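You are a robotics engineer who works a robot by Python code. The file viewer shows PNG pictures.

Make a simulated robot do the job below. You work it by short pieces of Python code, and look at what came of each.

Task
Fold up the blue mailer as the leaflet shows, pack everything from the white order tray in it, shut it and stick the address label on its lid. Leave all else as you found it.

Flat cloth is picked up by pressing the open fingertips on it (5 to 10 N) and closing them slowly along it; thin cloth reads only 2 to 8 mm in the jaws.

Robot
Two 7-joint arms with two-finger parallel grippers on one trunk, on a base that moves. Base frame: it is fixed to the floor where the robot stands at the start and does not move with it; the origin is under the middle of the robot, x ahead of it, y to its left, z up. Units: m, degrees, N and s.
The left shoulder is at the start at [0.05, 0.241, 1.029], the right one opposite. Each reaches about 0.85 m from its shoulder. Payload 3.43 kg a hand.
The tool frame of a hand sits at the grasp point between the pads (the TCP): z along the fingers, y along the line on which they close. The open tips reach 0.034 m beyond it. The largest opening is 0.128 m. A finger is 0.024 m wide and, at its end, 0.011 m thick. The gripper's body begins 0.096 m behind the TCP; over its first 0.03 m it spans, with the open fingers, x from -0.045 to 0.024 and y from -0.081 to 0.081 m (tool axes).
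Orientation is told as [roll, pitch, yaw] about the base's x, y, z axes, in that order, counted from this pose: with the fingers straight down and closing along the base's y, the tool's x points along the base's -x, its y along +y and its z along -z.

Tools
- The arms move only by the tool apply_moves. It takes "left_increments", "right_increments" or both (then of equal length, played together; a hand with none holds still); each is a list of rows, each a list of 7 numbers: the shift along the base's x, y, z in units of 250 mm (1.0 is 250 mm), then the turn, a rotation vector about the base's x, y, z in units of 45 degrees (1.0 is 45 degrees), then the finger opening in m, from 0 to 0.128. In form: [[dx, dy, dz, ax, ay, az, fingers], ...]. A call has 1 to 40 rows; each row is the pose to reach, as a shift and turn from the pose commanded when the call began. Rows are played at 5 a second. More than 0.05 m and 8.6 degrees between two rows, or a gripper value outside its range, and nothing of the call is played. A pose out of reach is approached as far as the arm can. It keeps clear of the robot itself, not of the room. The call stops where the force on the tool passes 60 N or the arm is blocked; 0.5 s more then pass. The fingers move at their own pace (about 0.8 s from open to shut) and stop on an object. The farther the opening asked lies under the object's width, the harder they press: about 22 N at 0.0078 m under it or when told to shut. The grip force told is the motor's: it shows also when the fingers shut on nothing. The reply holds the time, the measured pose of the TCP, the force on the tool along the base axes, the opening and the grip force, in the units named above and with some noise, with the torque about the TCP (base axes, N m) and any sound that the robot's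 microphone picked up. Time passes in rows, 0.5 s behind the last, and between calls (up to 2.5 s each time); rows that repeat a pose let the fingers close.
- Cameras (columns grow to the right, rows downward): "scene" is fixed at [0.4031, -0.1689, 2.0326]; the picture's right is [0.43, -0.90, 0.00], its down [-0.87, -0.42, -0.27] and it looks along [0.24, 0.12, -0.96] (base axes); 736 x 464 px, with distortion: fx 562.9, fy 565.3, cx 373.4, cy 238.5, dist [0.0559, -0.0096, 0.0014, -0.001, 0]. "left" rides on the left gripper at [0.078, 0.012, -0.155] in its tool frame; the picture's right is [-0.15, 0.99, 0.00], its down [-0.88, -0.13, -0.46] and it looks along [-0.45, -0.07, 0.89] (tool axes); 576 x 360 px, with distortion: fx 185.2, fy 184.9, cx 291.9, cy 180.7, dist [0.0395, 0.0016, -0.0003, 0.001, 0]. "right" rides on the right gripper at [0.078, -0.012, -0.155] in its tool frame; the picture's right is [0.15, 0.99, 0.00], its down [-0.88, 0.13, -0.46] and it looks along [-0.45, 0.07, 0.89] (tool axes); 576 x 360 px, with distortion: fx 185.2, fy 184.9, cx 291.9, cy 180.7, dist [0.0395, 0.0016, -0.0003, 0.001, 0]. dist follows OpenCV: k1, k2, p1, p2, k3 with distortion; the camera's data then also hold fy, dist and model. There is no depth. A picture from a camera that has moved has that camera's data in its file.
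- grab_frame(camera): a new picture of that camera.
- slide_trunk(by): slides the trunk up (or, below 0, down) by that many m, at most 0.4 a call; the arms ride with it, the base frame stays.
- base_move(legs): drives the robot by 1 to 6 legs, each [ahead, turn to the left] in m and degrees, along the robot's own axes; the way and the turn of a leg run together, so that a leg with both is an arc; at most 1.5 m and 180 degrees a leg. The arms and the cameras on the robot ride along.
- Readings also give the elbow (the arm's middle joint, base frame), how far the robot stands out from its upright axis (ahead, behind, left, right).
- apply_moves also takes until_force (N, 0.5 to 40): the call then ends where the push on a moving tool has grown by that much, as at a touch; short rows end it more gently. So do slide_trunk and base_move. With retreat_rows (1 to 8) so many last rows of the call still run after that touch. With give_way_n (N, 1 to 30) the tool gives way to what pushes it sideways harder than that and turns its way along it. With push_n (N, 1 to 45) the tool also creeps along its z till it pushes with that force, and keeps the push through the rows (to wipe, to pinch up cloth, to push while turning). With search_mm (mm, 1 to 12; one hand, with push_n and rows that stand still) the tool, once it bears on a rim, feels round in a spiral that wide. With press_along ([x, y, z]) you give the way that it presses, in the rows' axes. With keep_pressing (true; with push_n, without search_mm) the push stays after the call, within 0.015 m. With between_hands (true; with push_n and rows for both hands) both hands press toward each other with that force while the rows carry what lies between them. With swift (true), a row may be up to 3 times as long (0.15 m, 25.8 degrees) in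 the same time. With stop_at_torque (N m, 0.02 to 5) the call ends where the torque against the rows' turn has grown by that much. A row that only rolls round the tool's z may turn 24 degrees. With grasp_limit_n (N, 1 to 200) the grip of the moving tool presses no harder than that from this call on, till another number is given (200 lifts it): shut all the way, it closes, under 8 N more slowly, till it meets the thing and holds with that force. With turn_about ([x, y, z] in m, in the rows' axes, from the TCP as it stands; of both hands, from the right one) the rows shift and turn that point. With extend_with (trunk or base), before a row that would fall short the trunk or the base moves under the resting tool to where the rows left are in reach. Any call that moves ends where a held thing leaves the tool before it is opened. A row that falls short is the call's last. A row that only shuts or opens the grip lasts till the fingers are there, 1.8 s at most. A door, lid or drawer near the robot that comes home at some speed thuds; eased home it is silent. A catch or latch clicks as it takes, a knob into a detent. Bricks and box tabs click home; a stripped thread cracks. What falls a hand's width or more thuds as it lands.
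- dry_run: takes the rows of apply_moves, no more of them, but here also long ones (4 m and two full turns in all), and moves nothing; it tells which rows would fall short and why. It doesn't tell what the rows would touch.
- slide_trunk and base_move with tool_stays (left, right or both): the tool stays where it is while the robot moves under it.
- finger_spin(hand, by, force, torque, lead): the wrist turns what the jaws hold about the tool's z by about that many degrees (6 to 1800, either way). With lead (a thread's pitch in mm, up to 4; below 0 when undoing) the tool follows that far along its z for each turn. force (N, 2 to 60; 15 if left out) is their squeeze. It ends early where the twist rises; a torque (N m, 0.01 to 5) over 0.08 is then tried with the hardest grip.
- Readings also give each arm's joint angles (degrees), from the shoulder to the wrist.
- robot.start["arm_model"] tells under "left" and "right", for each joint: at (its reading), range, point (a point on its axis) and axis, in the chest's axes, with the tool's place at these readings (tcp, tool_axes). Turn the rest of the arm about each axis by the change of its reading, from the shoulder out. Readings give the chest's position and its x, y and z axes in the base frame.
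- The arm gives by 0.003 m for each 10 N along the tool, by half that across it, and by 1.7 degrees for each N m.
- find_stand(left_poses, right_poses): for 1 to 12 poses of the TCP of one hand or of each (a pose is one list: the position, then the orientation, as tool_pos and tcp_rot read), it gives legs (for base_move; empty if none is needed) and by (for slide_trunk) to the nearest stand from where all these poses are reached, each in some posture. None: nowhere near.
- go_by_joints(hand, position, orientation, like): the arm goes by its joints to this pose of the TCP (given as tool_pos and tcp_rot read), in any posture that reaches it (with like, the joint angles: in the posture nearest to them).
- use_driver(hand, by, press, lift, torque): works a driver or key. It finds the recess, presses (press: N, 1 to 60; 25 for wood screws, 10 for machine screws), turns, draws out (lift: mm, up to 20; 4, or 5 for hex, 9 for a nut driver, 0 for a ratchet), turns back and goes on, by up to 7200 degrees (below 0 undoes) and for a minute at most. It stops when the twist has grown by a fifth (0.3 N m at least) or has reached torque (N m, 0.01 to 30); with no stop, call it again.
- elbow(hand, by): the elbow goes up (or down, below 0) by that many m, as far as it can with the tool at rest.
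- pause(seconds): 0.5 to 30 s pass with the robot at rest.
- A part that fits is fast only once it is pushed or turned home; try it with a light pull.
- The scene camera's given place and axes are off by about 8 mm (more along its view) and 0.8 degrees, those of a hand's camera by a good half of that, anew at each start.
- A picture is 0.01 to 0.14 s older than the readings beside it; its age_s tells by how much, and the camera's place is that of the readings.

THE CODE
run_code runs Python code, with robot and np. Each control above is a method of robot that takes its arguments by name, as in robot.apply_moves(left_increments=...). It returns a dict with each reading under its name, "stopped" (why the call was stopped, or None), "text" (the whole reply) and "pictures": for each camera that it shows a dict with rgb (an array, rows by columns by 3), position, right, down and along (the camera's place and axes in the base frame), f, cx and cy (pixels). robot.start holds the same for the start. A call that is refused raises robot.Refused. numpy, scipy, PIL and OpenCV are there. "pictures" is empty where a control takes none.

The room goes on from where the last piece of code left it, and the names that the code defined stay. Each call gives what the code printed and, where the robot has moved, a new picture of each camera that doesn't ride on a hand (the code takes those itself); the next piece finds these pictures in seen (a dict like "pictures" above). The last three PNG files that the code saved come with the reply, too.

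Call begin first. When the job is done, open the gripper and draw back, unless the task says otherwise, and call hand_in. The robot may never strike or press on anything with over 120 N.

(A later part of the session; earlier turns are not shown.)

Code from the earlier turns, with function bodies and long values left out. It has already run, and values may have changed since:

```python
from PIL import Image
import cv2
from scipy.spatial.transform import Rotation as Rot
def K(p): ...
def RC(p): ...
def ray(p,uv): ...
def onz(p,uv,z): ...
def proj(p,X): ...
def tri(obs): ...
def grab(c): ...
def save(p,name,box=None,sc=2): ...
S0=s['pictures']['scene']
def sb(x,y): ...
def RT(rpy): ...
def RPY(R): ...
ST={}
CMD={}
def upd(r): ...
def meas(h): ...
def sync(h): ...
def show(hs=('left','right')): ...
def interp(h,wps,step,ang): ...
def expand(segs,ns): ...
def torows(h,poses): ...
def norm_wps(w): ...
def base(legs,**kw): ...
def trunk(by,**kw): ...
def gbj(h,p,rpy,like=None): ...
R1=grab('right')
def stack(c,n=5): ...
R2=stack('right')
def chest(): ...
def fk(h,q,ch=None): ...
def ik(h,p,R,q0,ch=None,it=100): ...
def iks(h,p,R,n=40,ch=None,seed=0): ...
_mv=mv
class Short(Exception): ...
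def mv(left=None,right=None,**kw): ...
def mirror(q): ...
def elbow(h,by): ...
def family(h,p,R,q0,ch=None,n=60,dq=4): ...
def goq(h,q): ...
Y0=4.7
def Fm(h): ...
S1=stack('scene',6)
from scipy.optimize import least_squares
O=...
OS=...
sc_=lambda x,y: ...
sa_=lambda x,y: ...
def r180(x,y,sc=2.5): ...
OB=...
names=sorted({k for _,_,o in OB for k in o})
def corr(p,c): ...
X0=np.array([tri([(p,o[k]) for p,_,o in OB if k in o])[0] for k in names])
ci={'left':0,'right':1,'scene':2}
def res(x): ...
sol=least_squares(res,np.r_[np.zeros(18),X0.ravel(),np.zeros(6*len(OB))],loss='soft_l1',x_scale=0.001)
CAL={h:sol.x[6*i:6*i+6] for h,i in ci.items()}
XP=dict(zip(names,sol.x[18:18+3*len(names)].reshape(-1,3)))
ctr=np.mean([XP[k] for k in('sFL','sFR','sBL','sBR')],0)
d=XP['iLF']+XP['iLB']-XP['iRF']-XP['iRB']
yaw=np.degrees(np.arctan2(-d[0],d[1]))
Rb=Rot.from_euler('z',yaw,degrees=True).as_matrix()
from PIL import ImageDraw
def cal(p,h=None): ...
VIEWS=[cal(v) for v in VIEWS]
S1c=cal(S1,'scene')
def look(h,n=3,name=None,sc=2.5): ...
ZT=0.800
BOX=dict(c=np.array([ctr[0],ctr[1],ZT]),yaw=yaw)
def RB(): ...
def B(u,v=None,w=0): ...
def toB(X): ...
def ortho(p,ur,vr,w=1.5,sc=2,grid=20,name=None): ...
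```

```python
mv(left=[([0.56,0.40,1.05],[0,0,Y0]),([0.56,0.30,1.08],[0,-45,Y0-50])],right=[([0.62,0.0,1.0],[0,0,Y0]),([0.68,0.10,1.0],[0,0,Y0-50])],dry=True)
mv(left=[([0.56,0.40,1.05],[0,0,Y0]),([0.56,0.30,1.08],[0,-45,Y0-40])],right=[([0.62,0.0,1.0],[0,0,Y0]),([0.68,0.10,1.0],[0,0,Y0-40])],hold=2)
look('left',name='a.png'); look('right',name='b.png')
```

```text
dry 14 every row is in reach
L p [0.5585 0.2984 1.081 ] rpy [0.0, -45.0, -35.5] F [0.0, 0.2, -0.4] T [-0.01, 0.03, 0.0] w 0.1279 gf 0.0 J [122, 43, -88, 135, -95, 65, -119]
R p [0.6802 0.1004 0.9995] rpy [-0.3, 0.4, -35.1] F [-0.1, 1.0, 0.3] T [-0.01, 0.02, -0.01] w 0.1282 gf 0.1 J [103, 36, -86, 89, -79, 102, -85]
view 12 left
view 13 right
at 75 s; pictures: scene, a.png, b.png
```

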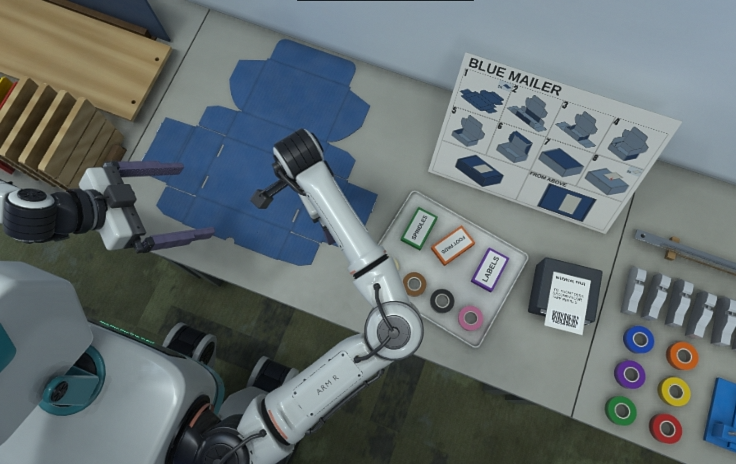

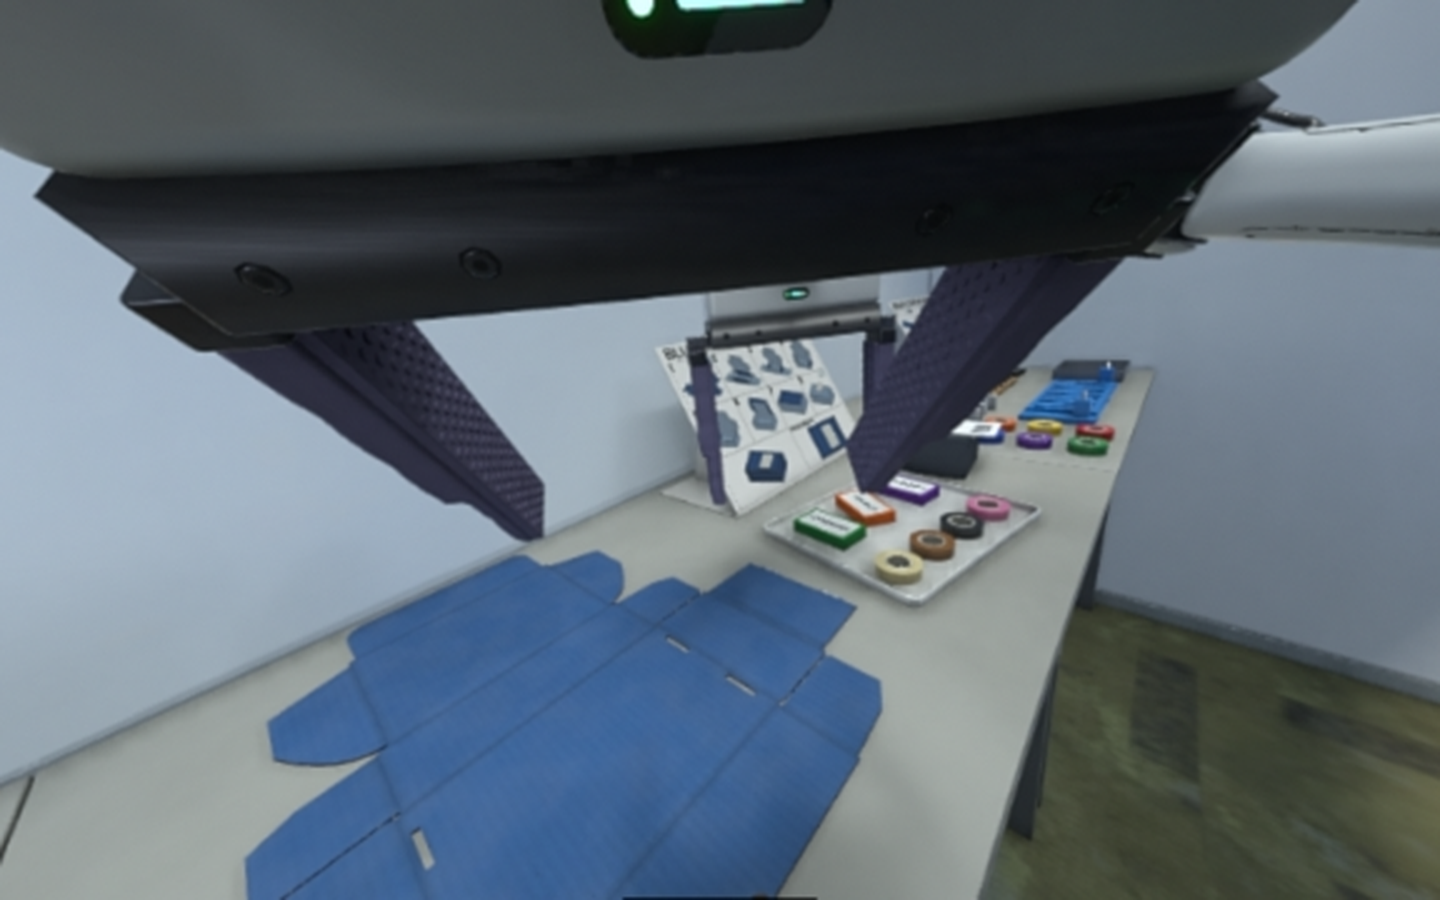

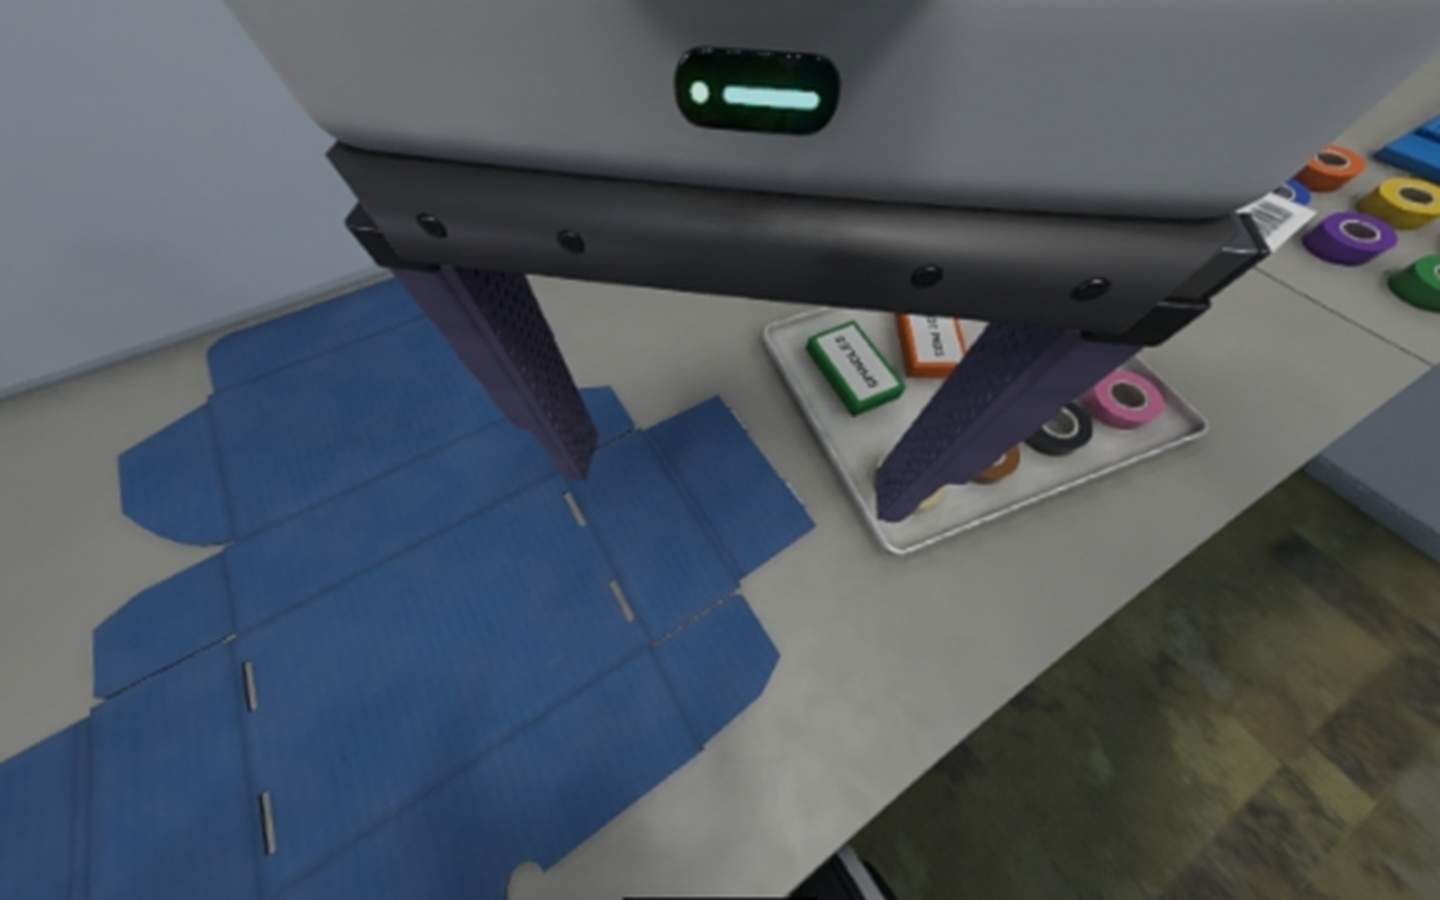

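```python
def warp(p,X):
    sh=X.shape[:-1]; X=X.reshape(-1,3)
    c=(X-p['position'])@RC(p).T; n=c[:,:2]/np.maximum(c[:,2:],1e-3); k1,k2,p1,p2,_=p['dist']; r2=(n**2).sum(1); x,y=n.T
    f=1+k1*r2+k2*r2*r2; xd=x*f+2*p1*x*y+p2*(r2+2*x*x); yd=y*f+p1*(r2+2*y*y)+2*p2*x*y
    return cv2.remap(p['rgb'],(p['f']*xd+p['cx']).reshape(sh).astype(np.float32),(p['fy']*yd+p['cy']).reshape(sh).astype(np.float32),cv2.INTER_CUBIC)
def plane(p,o,ea,eb,ar,br,sc=6,grid=10,name=None,gain=1):
    A_,B_=np.meshgrid(np.arange(ar[0],ar[1],1/sc),np.arange(br[0],br[1],1/sc))
    X=o+(A_[...,None]*ea+B_[...,None]*eb)/1000
    im=Image.fromarray(np.clip(warp(p,X).astype(float)*gain,0,255).astype(np.uint8)); d=ImageDraw.Draw(im,'RGBA')
    for a in np.arange(np.ceil(ar[0]/grid)*grid,ar[1],grid): x=(a-ar[0])*sc; d.line([(x,0),(x,im.height)],fill=(255,255,0,60)); d.text((x+1,2),str(int(a)),fill=(255,0,0))
    for b in np.arange(np.ceil(br[0]/grid)*grid,br[1],grid): y=(b-br[0])*sc; d.line([(0,y),(im.width,y)],fill=(255,255,0,60)); d.text((2,y),str(int(b)),fill=(255,0,0))
    if name: im.save(name)
    return im
v=VIEWS[6]; plane(v,v['tp']+0.012*v['tR'][:,0],v['tR'][:,1],v['tR'][:,2],(-100,100),(-100,50),name='a.png',gain=1.6)
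w=VIEWS[12]; v=VIEWS[13]; plane(w,v['tp'],v['tR'][:,1],v['tR'][:,2],(-100,100),(-130,50),name='b.png',gain=1.2)
v=VIEWS[9]; plane(v,v['tp']+0.064*v['tR'][:,1],v['tR'][:,0],v['tR'][:,2],(-40,40),(-100,50),name='c.png',gain=1.6)
```

```text
at 75 s; pictures: a.png, b.png, c.png
```

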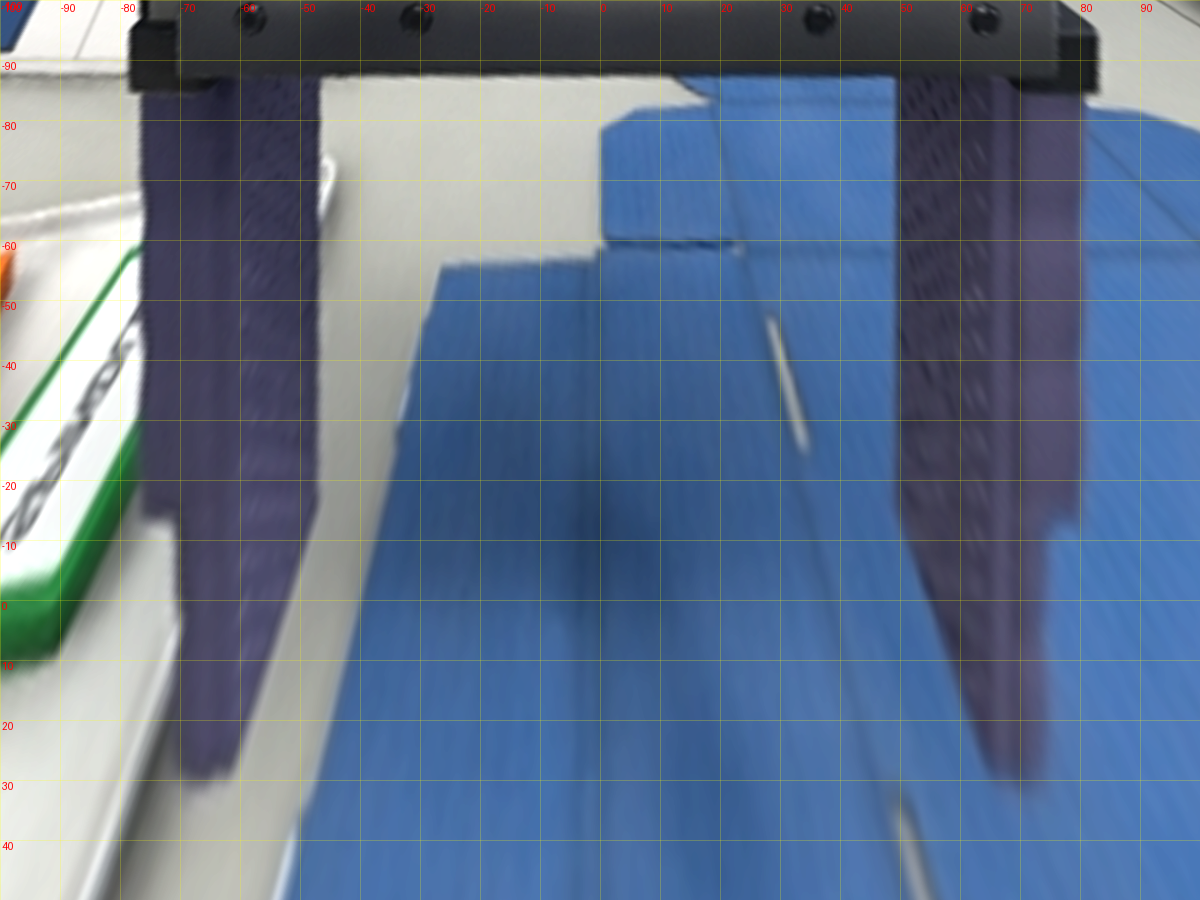

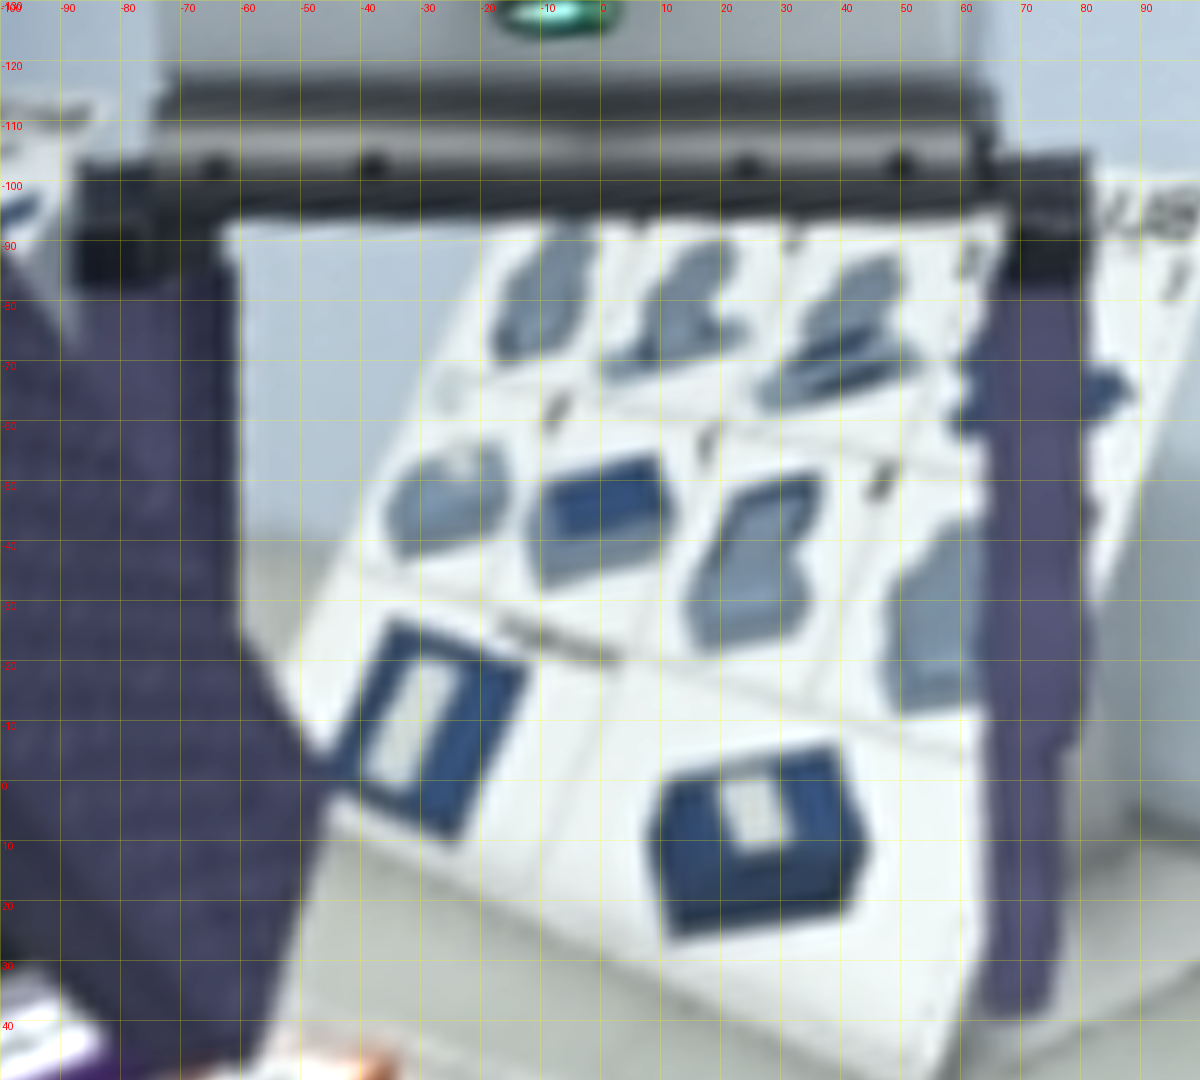

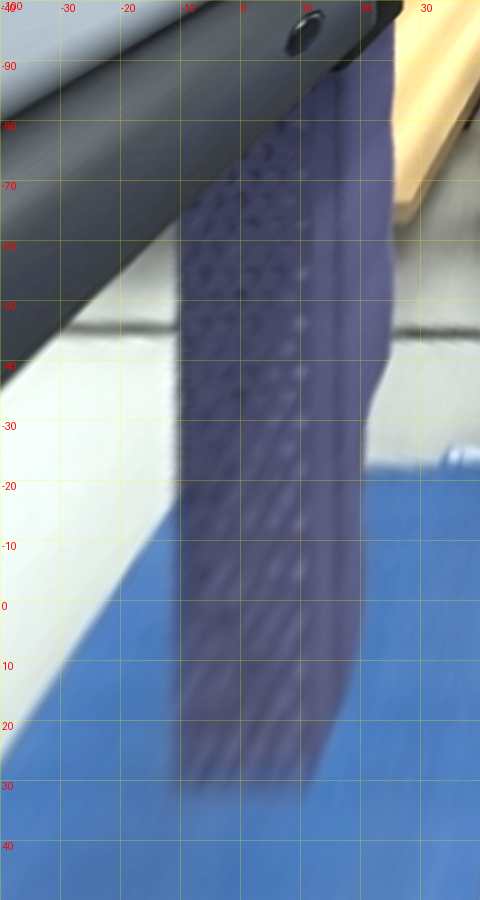

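```python
mv(left=[([0.60,0.52,1.15],[0,-20,Y0])],right=[([0.64,-0.02,1.15],[0,-20,Y0])],step=0.04)
def flipwrist(h):
    q=np.array(ST[h+'_joint angles']); q2=q.copy(); q2[4]+=180*(-np.sign(q[4])); q2[5]*=-1; q2[6]+=180*(-np.sign(q[6]))
    try:
        p,R=meas(h); gbj(h,p,R,like=q2)
    except robot.Refused as e:
        print(e)
        for t in(0.25,0.5,0.75,1):
            qq=q+(q2-q)*t; print(fk(h,qq)[0])
for h in('left','right'): flipwrist(h)
```

```text
L p [0.5996 0.5181 1.1515] rpy [-0.1, -19.8, 5.0] F [0.2, 0.0, -0.5] T [-0.03, 0.04, 0.01] w 0.1279 gf 0.1 J [132, 51, -93, 103, -72, 101, -126]
R p [ 0.6416 -0.0216  1.1511] rpy [0.4, -19.9, 4.7] F [-0.1, -0.7, -0.1] T [-0.02, -0.02, 0.03] w 0.1282 gf 0.1 J [125, 58, -83, 103, -77, 107, -132]
None
L p [0.6005 0.517  1.1513] rpy [-0.1, -19.6, 5.2] F [-0.2, -0.6, 0.7] T [0.0, 0.0, 0.0] w 0.1279 gf 0.0 J [129, 51, -88, 103, 106, -103, 54]
None
R p [ 0.6431 -0.0224  1.1498] rpy [0.1, -19.8, 4.6] F [-0.6, -1.2, 0.0] T [0.0, -0.02, 0.0] w 0.1282 gf 0.0 J [123, 58, -81, 103, 102, -108, 48]
at 89 s; pictures: scene
```

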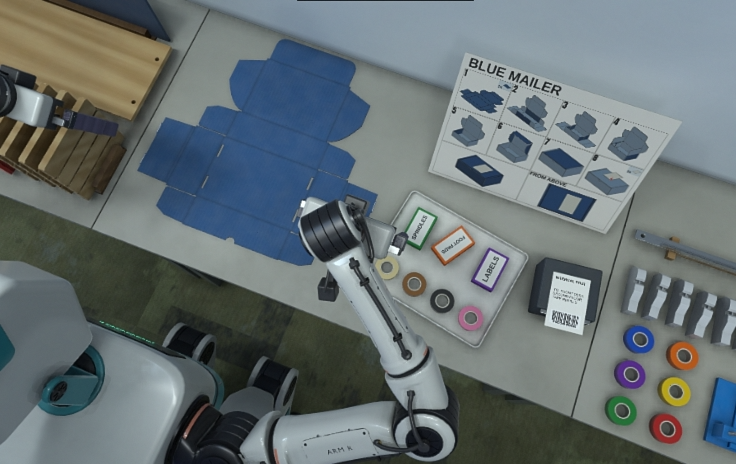

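```python
def unit(a): a=np.array(a,float); return a/np.linalg.norm(a)
def ORI(z,x):
    z=unit(z); x=np.array(x,float); x=unit(x-z*(x@z)); return RB()@np.c_[x,np.cross(z,x),z]
def PO(pt,R,off=(0,0,34),g=None): return (B(pt)-R@np.array(off,float)/1000,R,g)
def tip(h,off=(0,0,34)):
    p,R=meas(h); return toB(p+R@np.array(off,float)/1000)
def FB(h): return Fm(h)@RB()
sd=lambda a:np.sin(np.radians(a)); cd=lambda a:np.cos(np.radians(a))
def HT(pt,ax,a):
    Rr=Rot.from_rotvec(np.radians(a)*np.array(ax,float)).as_matrix(); M=np.eye(4); M[:3,:3]=Rr; M[:3,3]=np.array(pt)-Rr@np.array(pt,float); return M
ANG=dict(fw=0,bw=0,eFL=0,eFR=0,eBL=0,eBR=0,oL=0,oR=0,iL=0,iR=0,lid=0,tuck=0,wL=0,wR=0)
def frames(A):
    T={'base':np.eye(4)};z=1
    T['fw']=HT([-80,0,z],[0,1,0],A['fw']);T['bw']=HT([80,0,z],[0,-1,0],A['bw'])
    T['lid']=T['bw']@HT([153,0,z],[0,-1,0],A['lid']);T['tuck']=T['lid']@HT([308,0,z],[0,-1,0],A['tuck'])
    for n,sg in(('L',1),('R',-1)):
        T['eF'+n]=T['fw']@HT([0,117*sg,z],[sg,0,0],A['eF'+n]);T['eB'+n]=T['bw']@HT([0,117*sg,z],[sg,0,0],A['eB'+n])
        T['o'+n]=HT([0,120*sg,z],[sg,0,0],A['o'+n]);T['s'+n]=T['o'+n]@HT([0,194*sg,z],[sg,0,0],A['i'+n]/2)
        T['i'+n]=T['s'+n]@HT([0,200*sg,z],[sg,0,0],A['i'+n]/2);T['w'+n]=T['lid']@HT([0,110*sg,z],[sg,0,0],A['w'+n])
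    return T
POLY={'base':[(-80,-120),(-80,120),(80,120),(80,-120)],'fw':[(-80,-118),(-152,-118),(-152,-10),(-142,0),(-152,10),(-152,118),(-80,118)],'bw':[(80,-118),(153,-118),(153,118),(80,118)],
'lid':[(153,-110),(308,-110),(308,110),(153,110)],'tuck':[(308,-105),(358,-105),(370,-99),(375,-86),(375,86),(370,99),(358,105),(308,105)]}
for n,sg in(('L',1),('R',-1)):
    e=[(82,117),(150,117),(147,167),(134,192),(84,192)]
    POLY['eF'+n]=[(-a,b*sg) for a,b in e];POLY['eB'+n]=[(a,b*sg) for a,b in e]
    POLY['o'+n]=[(-80,120*sg),(80,120*sg),(80,194*sg),(-80,194*sg)];POLY['s'+n]=[(-77,194*sg),(77,194*sg),(77,200*sg),(-77,200*sg)]
    POLY['i'+n]=[(-77,200*sg),(77,200*sg),(73,272*sg),(-73,272*sg)]
    POLY['w'+n]=[(a,b*sg) for a,b in[(155,110),(158,122),(168,137),(190,157),(220,174),(278,174),(300,110)]]
def pp(name,uv,A=None):
    T=frames(A or ANG)[name]; uv=np.array(uv,float).reshape(-1,2); return (np.c_[uv,np.ones(len(uv)),np.ones(len(uv))]@T.T)[:,:3].squeeze()
def overlay(p,name,A=None,sc=2.5,box=None,pts=None,gain=1.0,draw=True):
    H,W=p['rgb'].shape[:2]; rot=p.get('hand','scene')!='scene'
    im=Image.fromarray(np.clip(p['rgb']*gain,0,255).astype(np.uint8))
    if rot: im=im.rotate(180)
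    box=box or (0,0,W,H); im=im.crop(box); im=im.resize((int(im.width*sc),int(im.height*sc)),Image.LANCZOS); d=ImageDraw.Draw(im,'RGBA')
    def px(X):
        X=np.array(X).reshape(-1,3);uv=proj(p,X).reshape(-1,2); c=(X-p['position'])@RC(p).T
        if rot: uv=np.array([W-1,H-1])-uv
        uv=(uv+0.5-box[:2])*sc; uv[c[:,2]<0.3*np.linalg.norm(c[:,:2],axis=1)]=np.nan; return uv
    if draw:
      for k,poly in POLY.items():
        Q=B(pp(k,poly+poly[:1],A))
        for a,b in zip(Q[:-1],Q[1:]):
            uv=px(a+(b-a)*np.linspace(0,1,6)[:,None])
            if np.isfinite(uv).all(): d.line([tuple(x) for x in uv],fill=(255,255,0,150),width=1)
    if pts is not None:
        for x,y in px(B(np.array(pts,float).reshape(-1,3))):
            if np.isfinite(x): d.ellipse([x-3,y-3,x+3,y+3],outline=(255,0,0))
    im.save(name); return im
def settle(h):
    tgt=tuple(CMD[h]); ps=[]
    for i in range(3):
        upd(robot.pause(seconds=0.5)); ps.append(meas(h))
    CMD[h][0]=np.mean([p for p,_ in ps],0); CMD[h][1]=Rot.from_matrix([R for _,R in ps]).mean().as_matrix()
    mv(**{h:[tgt]},hold=1,quiet=True)
DN=[0,0,-1]
RLo=ORI(DN,[0,1,0]);RRo=ORI(DN,[0,-1,0])
print(RPY(RLo),RPY(RRo))
base([[0.04,0]])
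mv(left=[PO([-30,120,150],RLo,g=0.128)],right=[PO([-120,-200,150],RRo,g=0.128)],dry=True)
mv(left=[PO([-30,120,150],RLo,g=0.128)],right=[PO([-120,-200,150],RRo,g=0.128)])
mv(left=[PO([0,30,15],RLo)],dry=True)
```

```text
[  0.       0.     -84.9883] [ 0.      0.     95.0117]
None [0.2175, 0.2391, 4.8] [0.466, 0.28, 0.533, 0.558]
dry 14 every row is in reach
L p [0.6795 0.4158 0.9836] rpy [0.0, -0.2, -85.0] F [0.2, 0.5, -0.2] T [-0.01, 0.01, -0.02] w 0.1279 gf 0.0 J [105, 32, -90, 93, 103, -97, -28]
R p [0.6175 0.0885 0.9841] rpy [0.4, -0.1, 94.8] F [0.4, -0.4, 0.5] T [0.03, 0.04, -0.05] w 0.1282 gf 0.0 J [103, 47, -84, 116, 105, -100, -20]
dry 6 every row is in reach
at 95 s; pictures: scene
```

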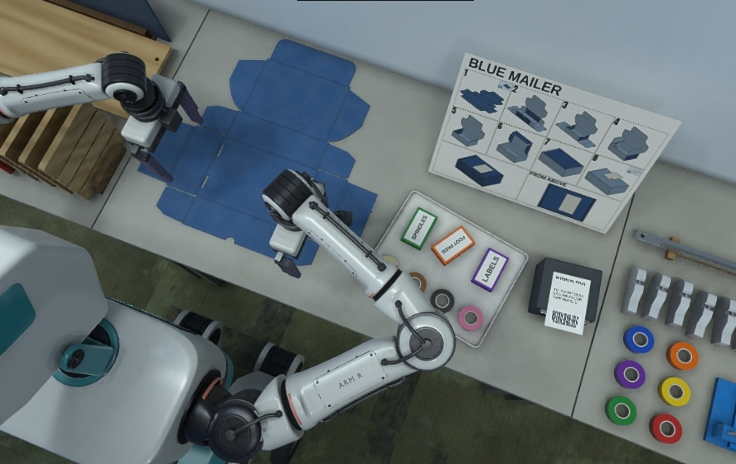

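```python
def touch(h,dirB,dist,F=3,step=0.002,**kw):
    p=CMD[h][0]+RB()@unit(dirB)*dist/1000
    return mv(**{h:[(p,None,None)]},step=step,until_force=F,**kw)
def rel(h,d,g=None,**kw): return mv(**{h:[(CMD[h][0]+RB()@np.array(d,float)/1000,None,g)]},**kw)
mv(left=[PO([0,20,12],RLo)]); settle('left')
touch('left',DN,16); print(tip('left'))
rel('left',[0,0,-1.2],hold=4); print(tip('left'),FB('left'))
rel('left',[-25,0,0],step=0.005,hold=2); print(tip('left'),FB('left'))
p=look('left'); overlay(p,'a.png')
```

```text
L p [0.718  0.3167 0.8449] rpy [0.0, 0.1, -84.9] F [-0.1, 0.4, 0.1] T [0.01, -0.04, -0.01] w 0.1279 gf 0.0 J [91, 13, -98, 78, 93, -83, -26]
extra {'stopped in row 7 (left hand)': "the force on the tool changed by as much as was asked; the commanded pose now lies on the row's line, as far along as the tool got"}
STOPPED: stopped in row 7 (left hand): the force on the tool changed by as much as was asked; the commanded pose now lies on the row's line, as far along as the tool got
L p [0.7192 0.3178 0.8359] rpy [-0.1, -0.1, -84.9] F [-0.3, 0.6, 0.1] T [0.01, -0.06, 0.06] w 0.1278 gf 0.2 J [90, 14, -98, 77, 92, -82, -26]
[ 1.3451 19.7438  1.9001]
L p [0.7189 0.3183 0.8357] rpy [0.0, -0.2, -85.0] F [0.4, -1.6, 2.0] T [-0.03, -0.11, -0.03] w 0.1279 gf 0.0 J [90, 14, -98, 78, 92, -82, -26]
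[ 1.1491 20.2088  1.7002] [ 0.0245 -1.4376  1.83  ]
L p [0.6935 0.3164 0.837 ] rpy [-0.2, -0.1, -85.0] F [-0.2, 0.6, 1.2] T [-0.01, 0.0, 0.02] w 0.1278 gf 0.0 J [90, 16, -98, 85, 91, -82, -21]
[-24.4384  20.5944   3.0003] [0.0204 0.1187 0.49  ]
view 14 left
at 103 s; pictures: scene, a.png
```

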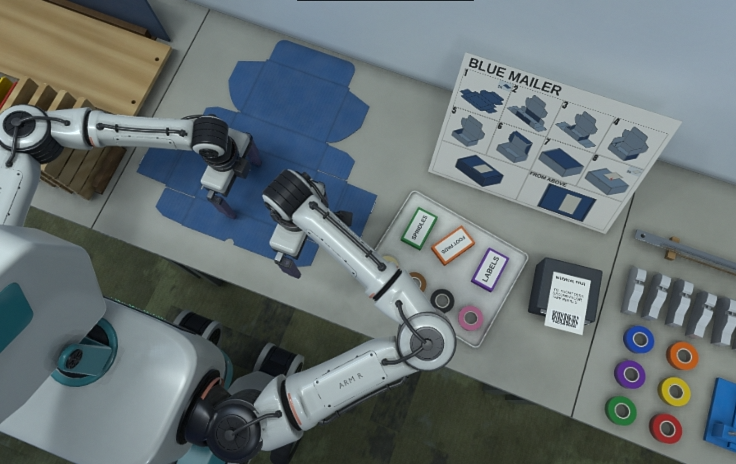

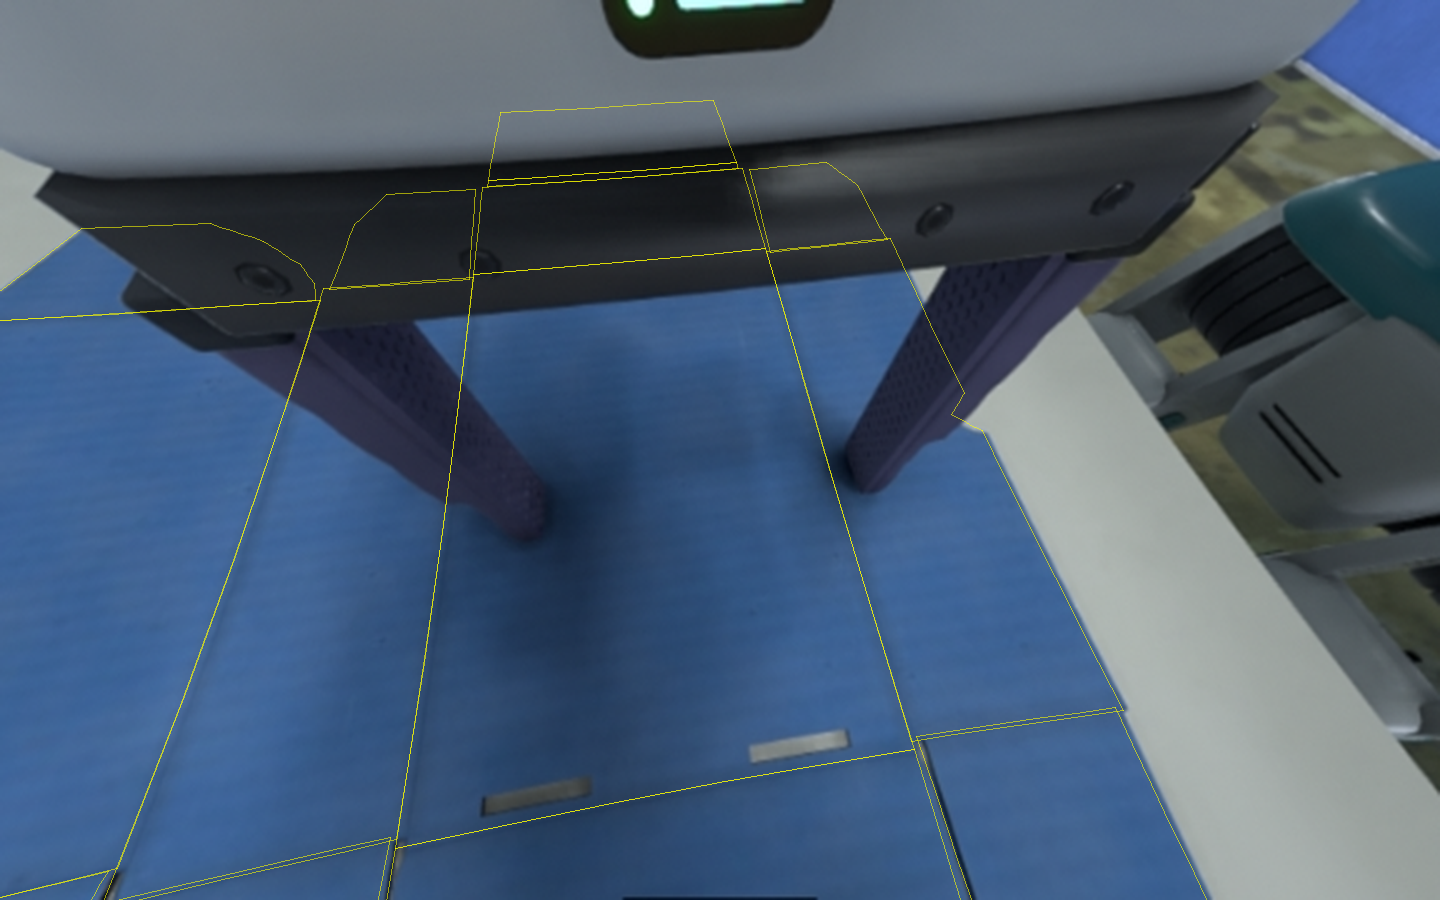

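```python
_mv0=_mv
KNOWNP=('stopped in row',)
rel('left',[0,0,6],quiet=True); mv(left=[PO([10,20,8],RLo)],quiet=True)
touch('left',DN,12,quiet=True)
r=rel('left',[0,0,0],hold=4,push_n=7); print(tip('left'),FB('left'))
r=rel('left',[-60,0,0],step=0.004,push_n=7); print(tip('left'),FB('left'))
p=look('left'); overlay(p,'a.png')
```

```text
extra {'stopped in row 6 (left hand)': "the force on the tool changed by as much as was asked; the commanded pose now lies on the row's line, as far along as the tool got"}
STOPPED: stopped in row 6 (left hand): the force on the tool changed by as much as was asked; the commanded pose now lies on the row's line, as far along as the tool got
L p [0.7256 0.3199 0.8367] rpy [-0.1, -0.1, -85.0] F [-0.6, 0.9, 7.8] T [0.05, 0.05, 0.03] w 0.1278 gf 0.0 J [89, 13, -97, 75, 91, -83, -27]
[ 7.9039 21.2768  2.7001] [-0.6633  0.4497  6.35  ]
L p [0.6665 0.3149 0.837 ] rpy [-0.1, -0.1, -85.0] F [2.9, -0.2, 5.3] T [0.01, 0.02, -0.01] w 0.1277 gf 0.1 J [89, 18, -97, 92, 89, -83, -16]
[-51.4069  21.4588   3.0001] [ 2.8714 -0.4526  5.3   ]
view 15 left
at 110 s; pictures: scene, a.png
```

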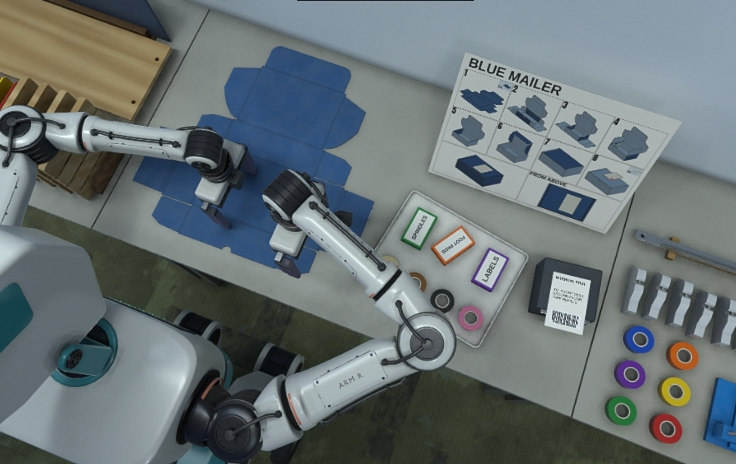

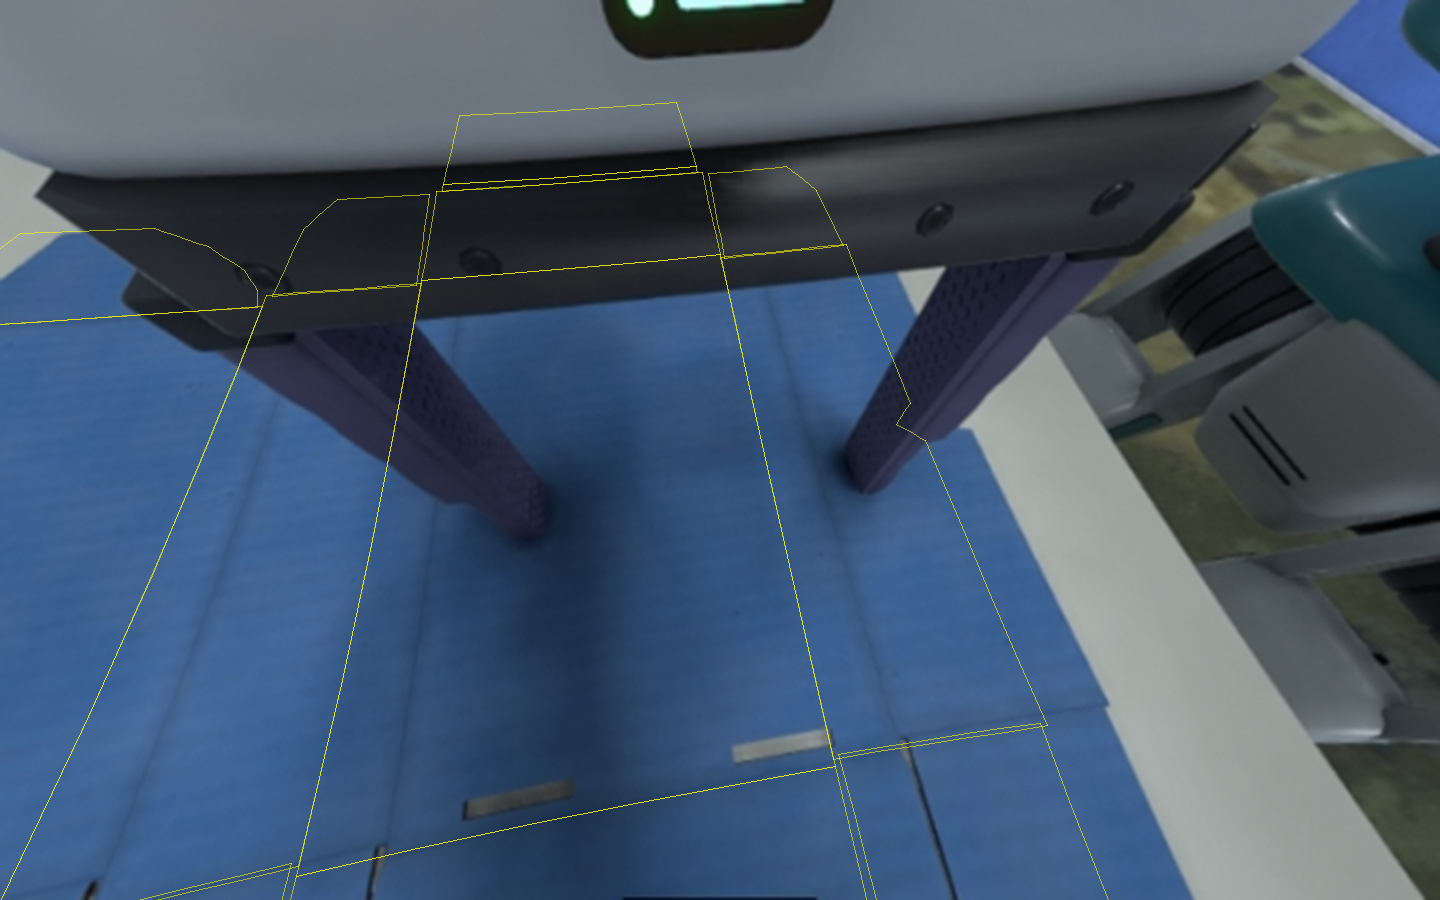

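```python
def _quiet_extra(): pass
import builtins
SL=np.array([[-42,114.5],[42,114.5],[-42,-114.5],[42,-114.5]])
def slots(p,rad=40,sc=3):
    out=[]
    for s0 in SL:
        U,V=np.meshgrid(np.arange(-rad-20,rad+20,1/sc)+s0[0],np.arange(-rad,rad,1/sc)+s0[1],indexing='ij')
        X=B(np.c_[U.ravel(),V.ravel(),np.full(U.size,1.0)]).reshape(U.shape+(3,))
        im=warp(p,X).astype(float); ratio=im[...,0]/(im[...,2]+1)
        m=((ratio>0.70)&(im.sum(2)>40)).astype(np.uint8)
        n,lab,st,cen=cv2.connectedComponentsWithStats(m); best=None
        for i in range(1,n):
            hh,ww=st[i,3]/sc,st[i,2]/sc
            if 27<hh<38 and 2.2<st[i,4]/sc/sc/hh<7 and ww<11:
                c=np.array([U[lab==i].mean(),V[lab==i].mean()])
                if best is None or np.linalg.norm(c-s0)<np.linalg.norm(best-s0): best=c
        if best is not None: out.append((s0,best))
    return out
def setbox(du,dv,dyaw):
    BOX['c']=B(du,dv,0); BOX['yaw']+=dyaw; print('box',BOX['c'],round(BOX['yaw'],2),'moved',round(du,1),round(dv,1),round(dyaw,2))
def locate(ps,rad=40,apply=True):
    o=sum([slots(p,rad) for p in ps],[]); print([(a.tolist(),(b-a).round(1).tolist()) for a,b in o])
    if len({tuple(a) for a,b in o})<2: print('too few'); return
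    a=np.array([x[0] for x in o]);b=np.array([x[1] for x in o]);am,bm=a.mean(0),b.mean(0)
    th=np.arctan2(np.sum((a-am)[:,0]*(b-bm)[:,1]-(a-am)[:,1]*(b-bm)[:,0]),np.sum((a-am)*(b-bm)))
    t=bm-np.array([[np.cos(th),-np.sin(th)],[np.sin(th),np.cos(th)]])@am
    if apply: setbox(t[0],t[1],np.degrees(th))
    else: print(t,np.degrees(th))
locate([VIEWS[15]])
rel('left',[0,0,8],quiet=True); mv(left=[PO([10,10,8],RLo)],quiet=True)
touch('left',DN,12,quiet=True); print(tip('left'))
r=rel('left',[0,0,0],hold=5,push_n=12); print(tip('left'),FB('left'))
for i in range(3):
    r=rel('left',[-12,0,0],step=0.003,push_n=12,quiet=True); print(tip('left'),FB('left'))
p=look('left'); locate([p]); overlay(p,'a.png')
```

```text
[([-42.0, 114.5], [-22.4, -2.3]), ([42.0, 114.5], [-22.8, -1.3])]
box [0.6985 0.2943 0.8   ] 5.68 moved -21.3 -1.8 0.66
extra {'stopped in row 4 (left hand)': "the force on the tool changed by as much as was asked; the commanded pose now lies on the row's line, as far along as the tool got"}
STOPPED: stopped in row 4 (left hand): the force on the tool changed by as much as was asked; the commanded pose now lies on the row's line, as far along as the tool got
[10.5315 10.9004  3.2   ]
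L p [0.7083 0.3058 0.8371] rpy [0.0, 0.0, -84.9] F [-1.7, 2.1, 11.1] T [0.05, 0.1, -0.01] w 0.128 gf 0.0 J [88, 13, -95, 79, 89, -84, -23]
[10.8899 10.4628  3.1   ] [-1.215   1.8291 11.16  ]
[ 0.2628 10.7152  2.8   ] [ 2.5965  0.8473 12.5   ]
[-10.4039   9.5052   3.0001] [ 3.6522 -0.6645 10.8   ]
[-23.3785   9.4473   3.5   ] [ 4.5163  1.9629 12.5   ]
view 16 left
[([-42.0, 114.5], [-10.7, -0.2]), ([42.0, 114.5], [-11.7, 0.1])]
box [0.6878 0.2932 0.8   ] 5.86 moved -10.8 -0.1 0.19
at 118 s; pictures: scene, a.png
```

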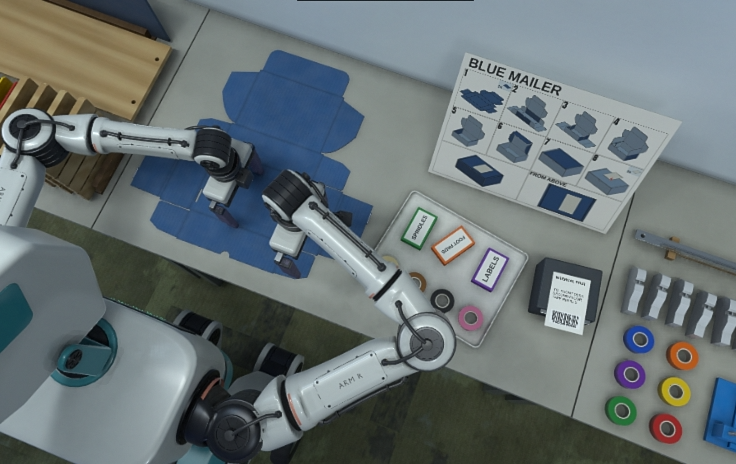

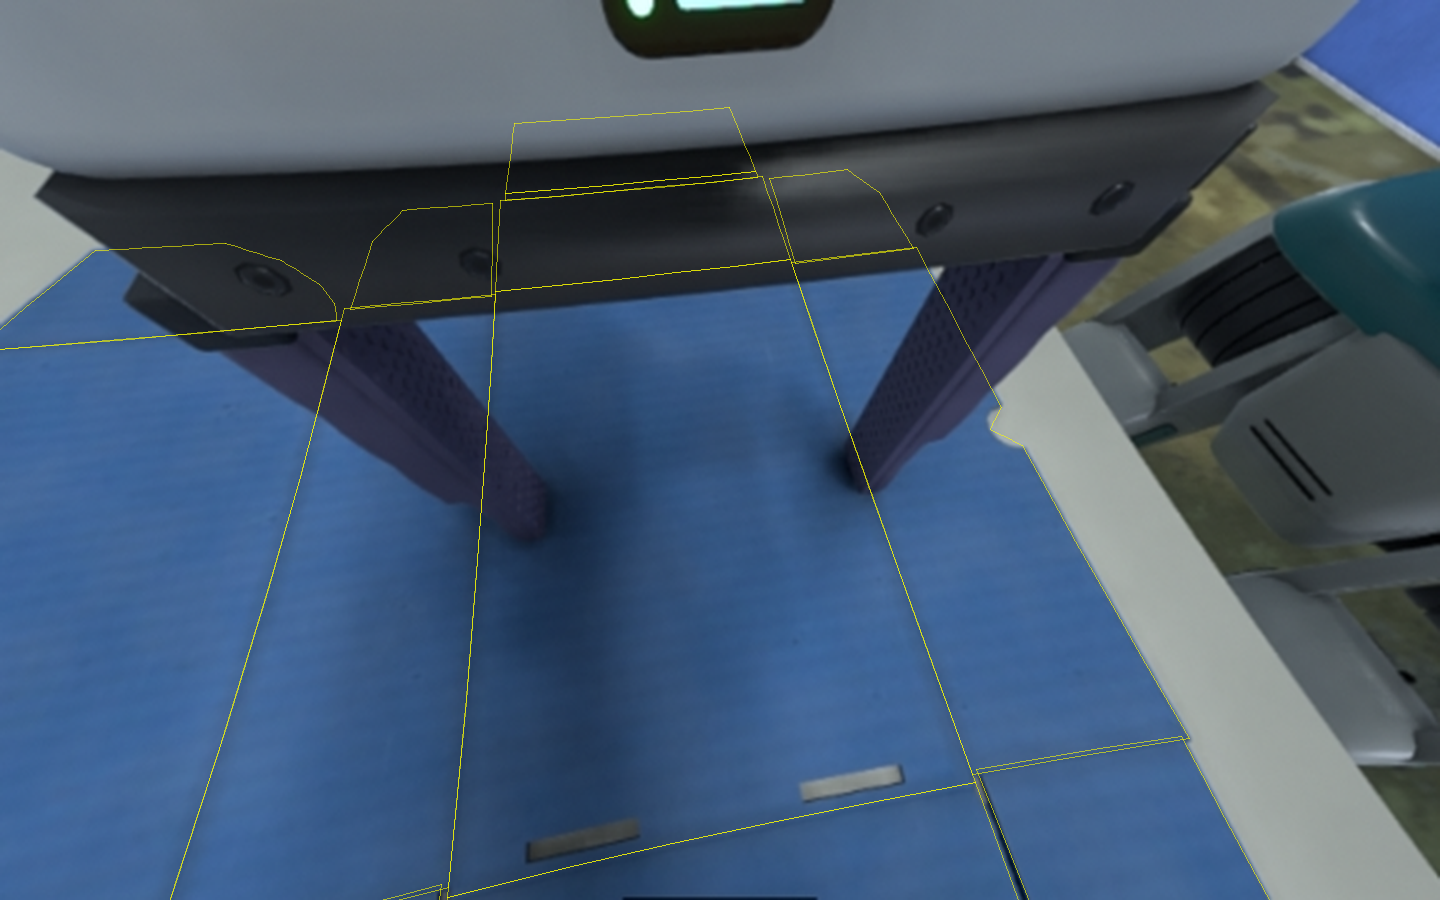

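```python
RLo=ORI(DN,[0,1,0])
def pin(h,pt,R,g,F=22):
    mv(**{h:[PO([pt[0],pt[1],10],R,g=g)]},hold=2,quiet=True)
    touch(h,R[:,2]@RB(),14,quiet=True)
    rel(h,[0,0,0],hold=6,push_n=F,keep_pressing=True,quiet=True); print('pin',tip(h),FB(h))
rel('left',[0,0,10],quiet=True)
pin('left',(58,60),RLo,0.128)
Rr=ORI([sd(1.5),0,-cd(1.5)],[0,-1,0]); offR=(0,64,34)
mv(right=[PO([-162,-50,40],Rr,offR),PO([-162,-50,8],Rr,offR)]); settle('right')
touch('right',DN,12,quiet=True); print(tip('right',offR),tip('right',(0,-64,34)))
p=look('right'); locate([p,look('left')]); overlay(p,'a.png')
```

```text
!! off left 0.0076 0.1
!! off left 0.008 0.4
extra {'stopped in row 3 (left hand)': "the force on the tool changed by as much as was asked; the commanded pose now lies on the row's line, as far along as the tool got"}
STOPPED: stopped in row 3 (left hand): the force on the tool changed by as much as was asked; the commanded pose now lies on the row's line, as far along as the tool got
extra {'left_still pressing with': 22}
pin [53.3716 60.3399  3.2001] [-1.2434  3.1636 18.01  ]
extra {'left_still pressing with': 22}
R p [0.5968 0.2339 0.8431] rpy [-1.2, -0.1, 95.8] F [-0.4, -0.1, -0.2] T [-0.05, 0.01, -0.04] w 0.1282 gf 0.1 J [89, 21, -96, 110, 86, -85, -2]
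extra {'left_still pressing with': 22}
extra {'left_still pressing with': 22, 'stopped in row 6 (right hand)': "the force on the tool changed by as much as was asked; the commanded pose now lies on the row's line, as far along as the tool got"}
STOPPED: stopped in row 6 (right hand): the force on the tool changed by as much as was asked; the commanded pose now lies on the row's line, as far along as the tool got
[-164.6039  -49.1595    0.2672] [-36.6321 -49.3044   2.9478]
view 17 right
view 18 left
[([42.0, -114.5], [-3.6, -0.8]), ([-42.0, 114.5], [0.0, -1.6]), ([42.0, 114.5], [-0.3, -1.7])]
box [0.6861 0.2918 0.8   ] 5.12 moved -1.8 -1.2 -0.74
at 129 s; pictures: scene, a.png
```

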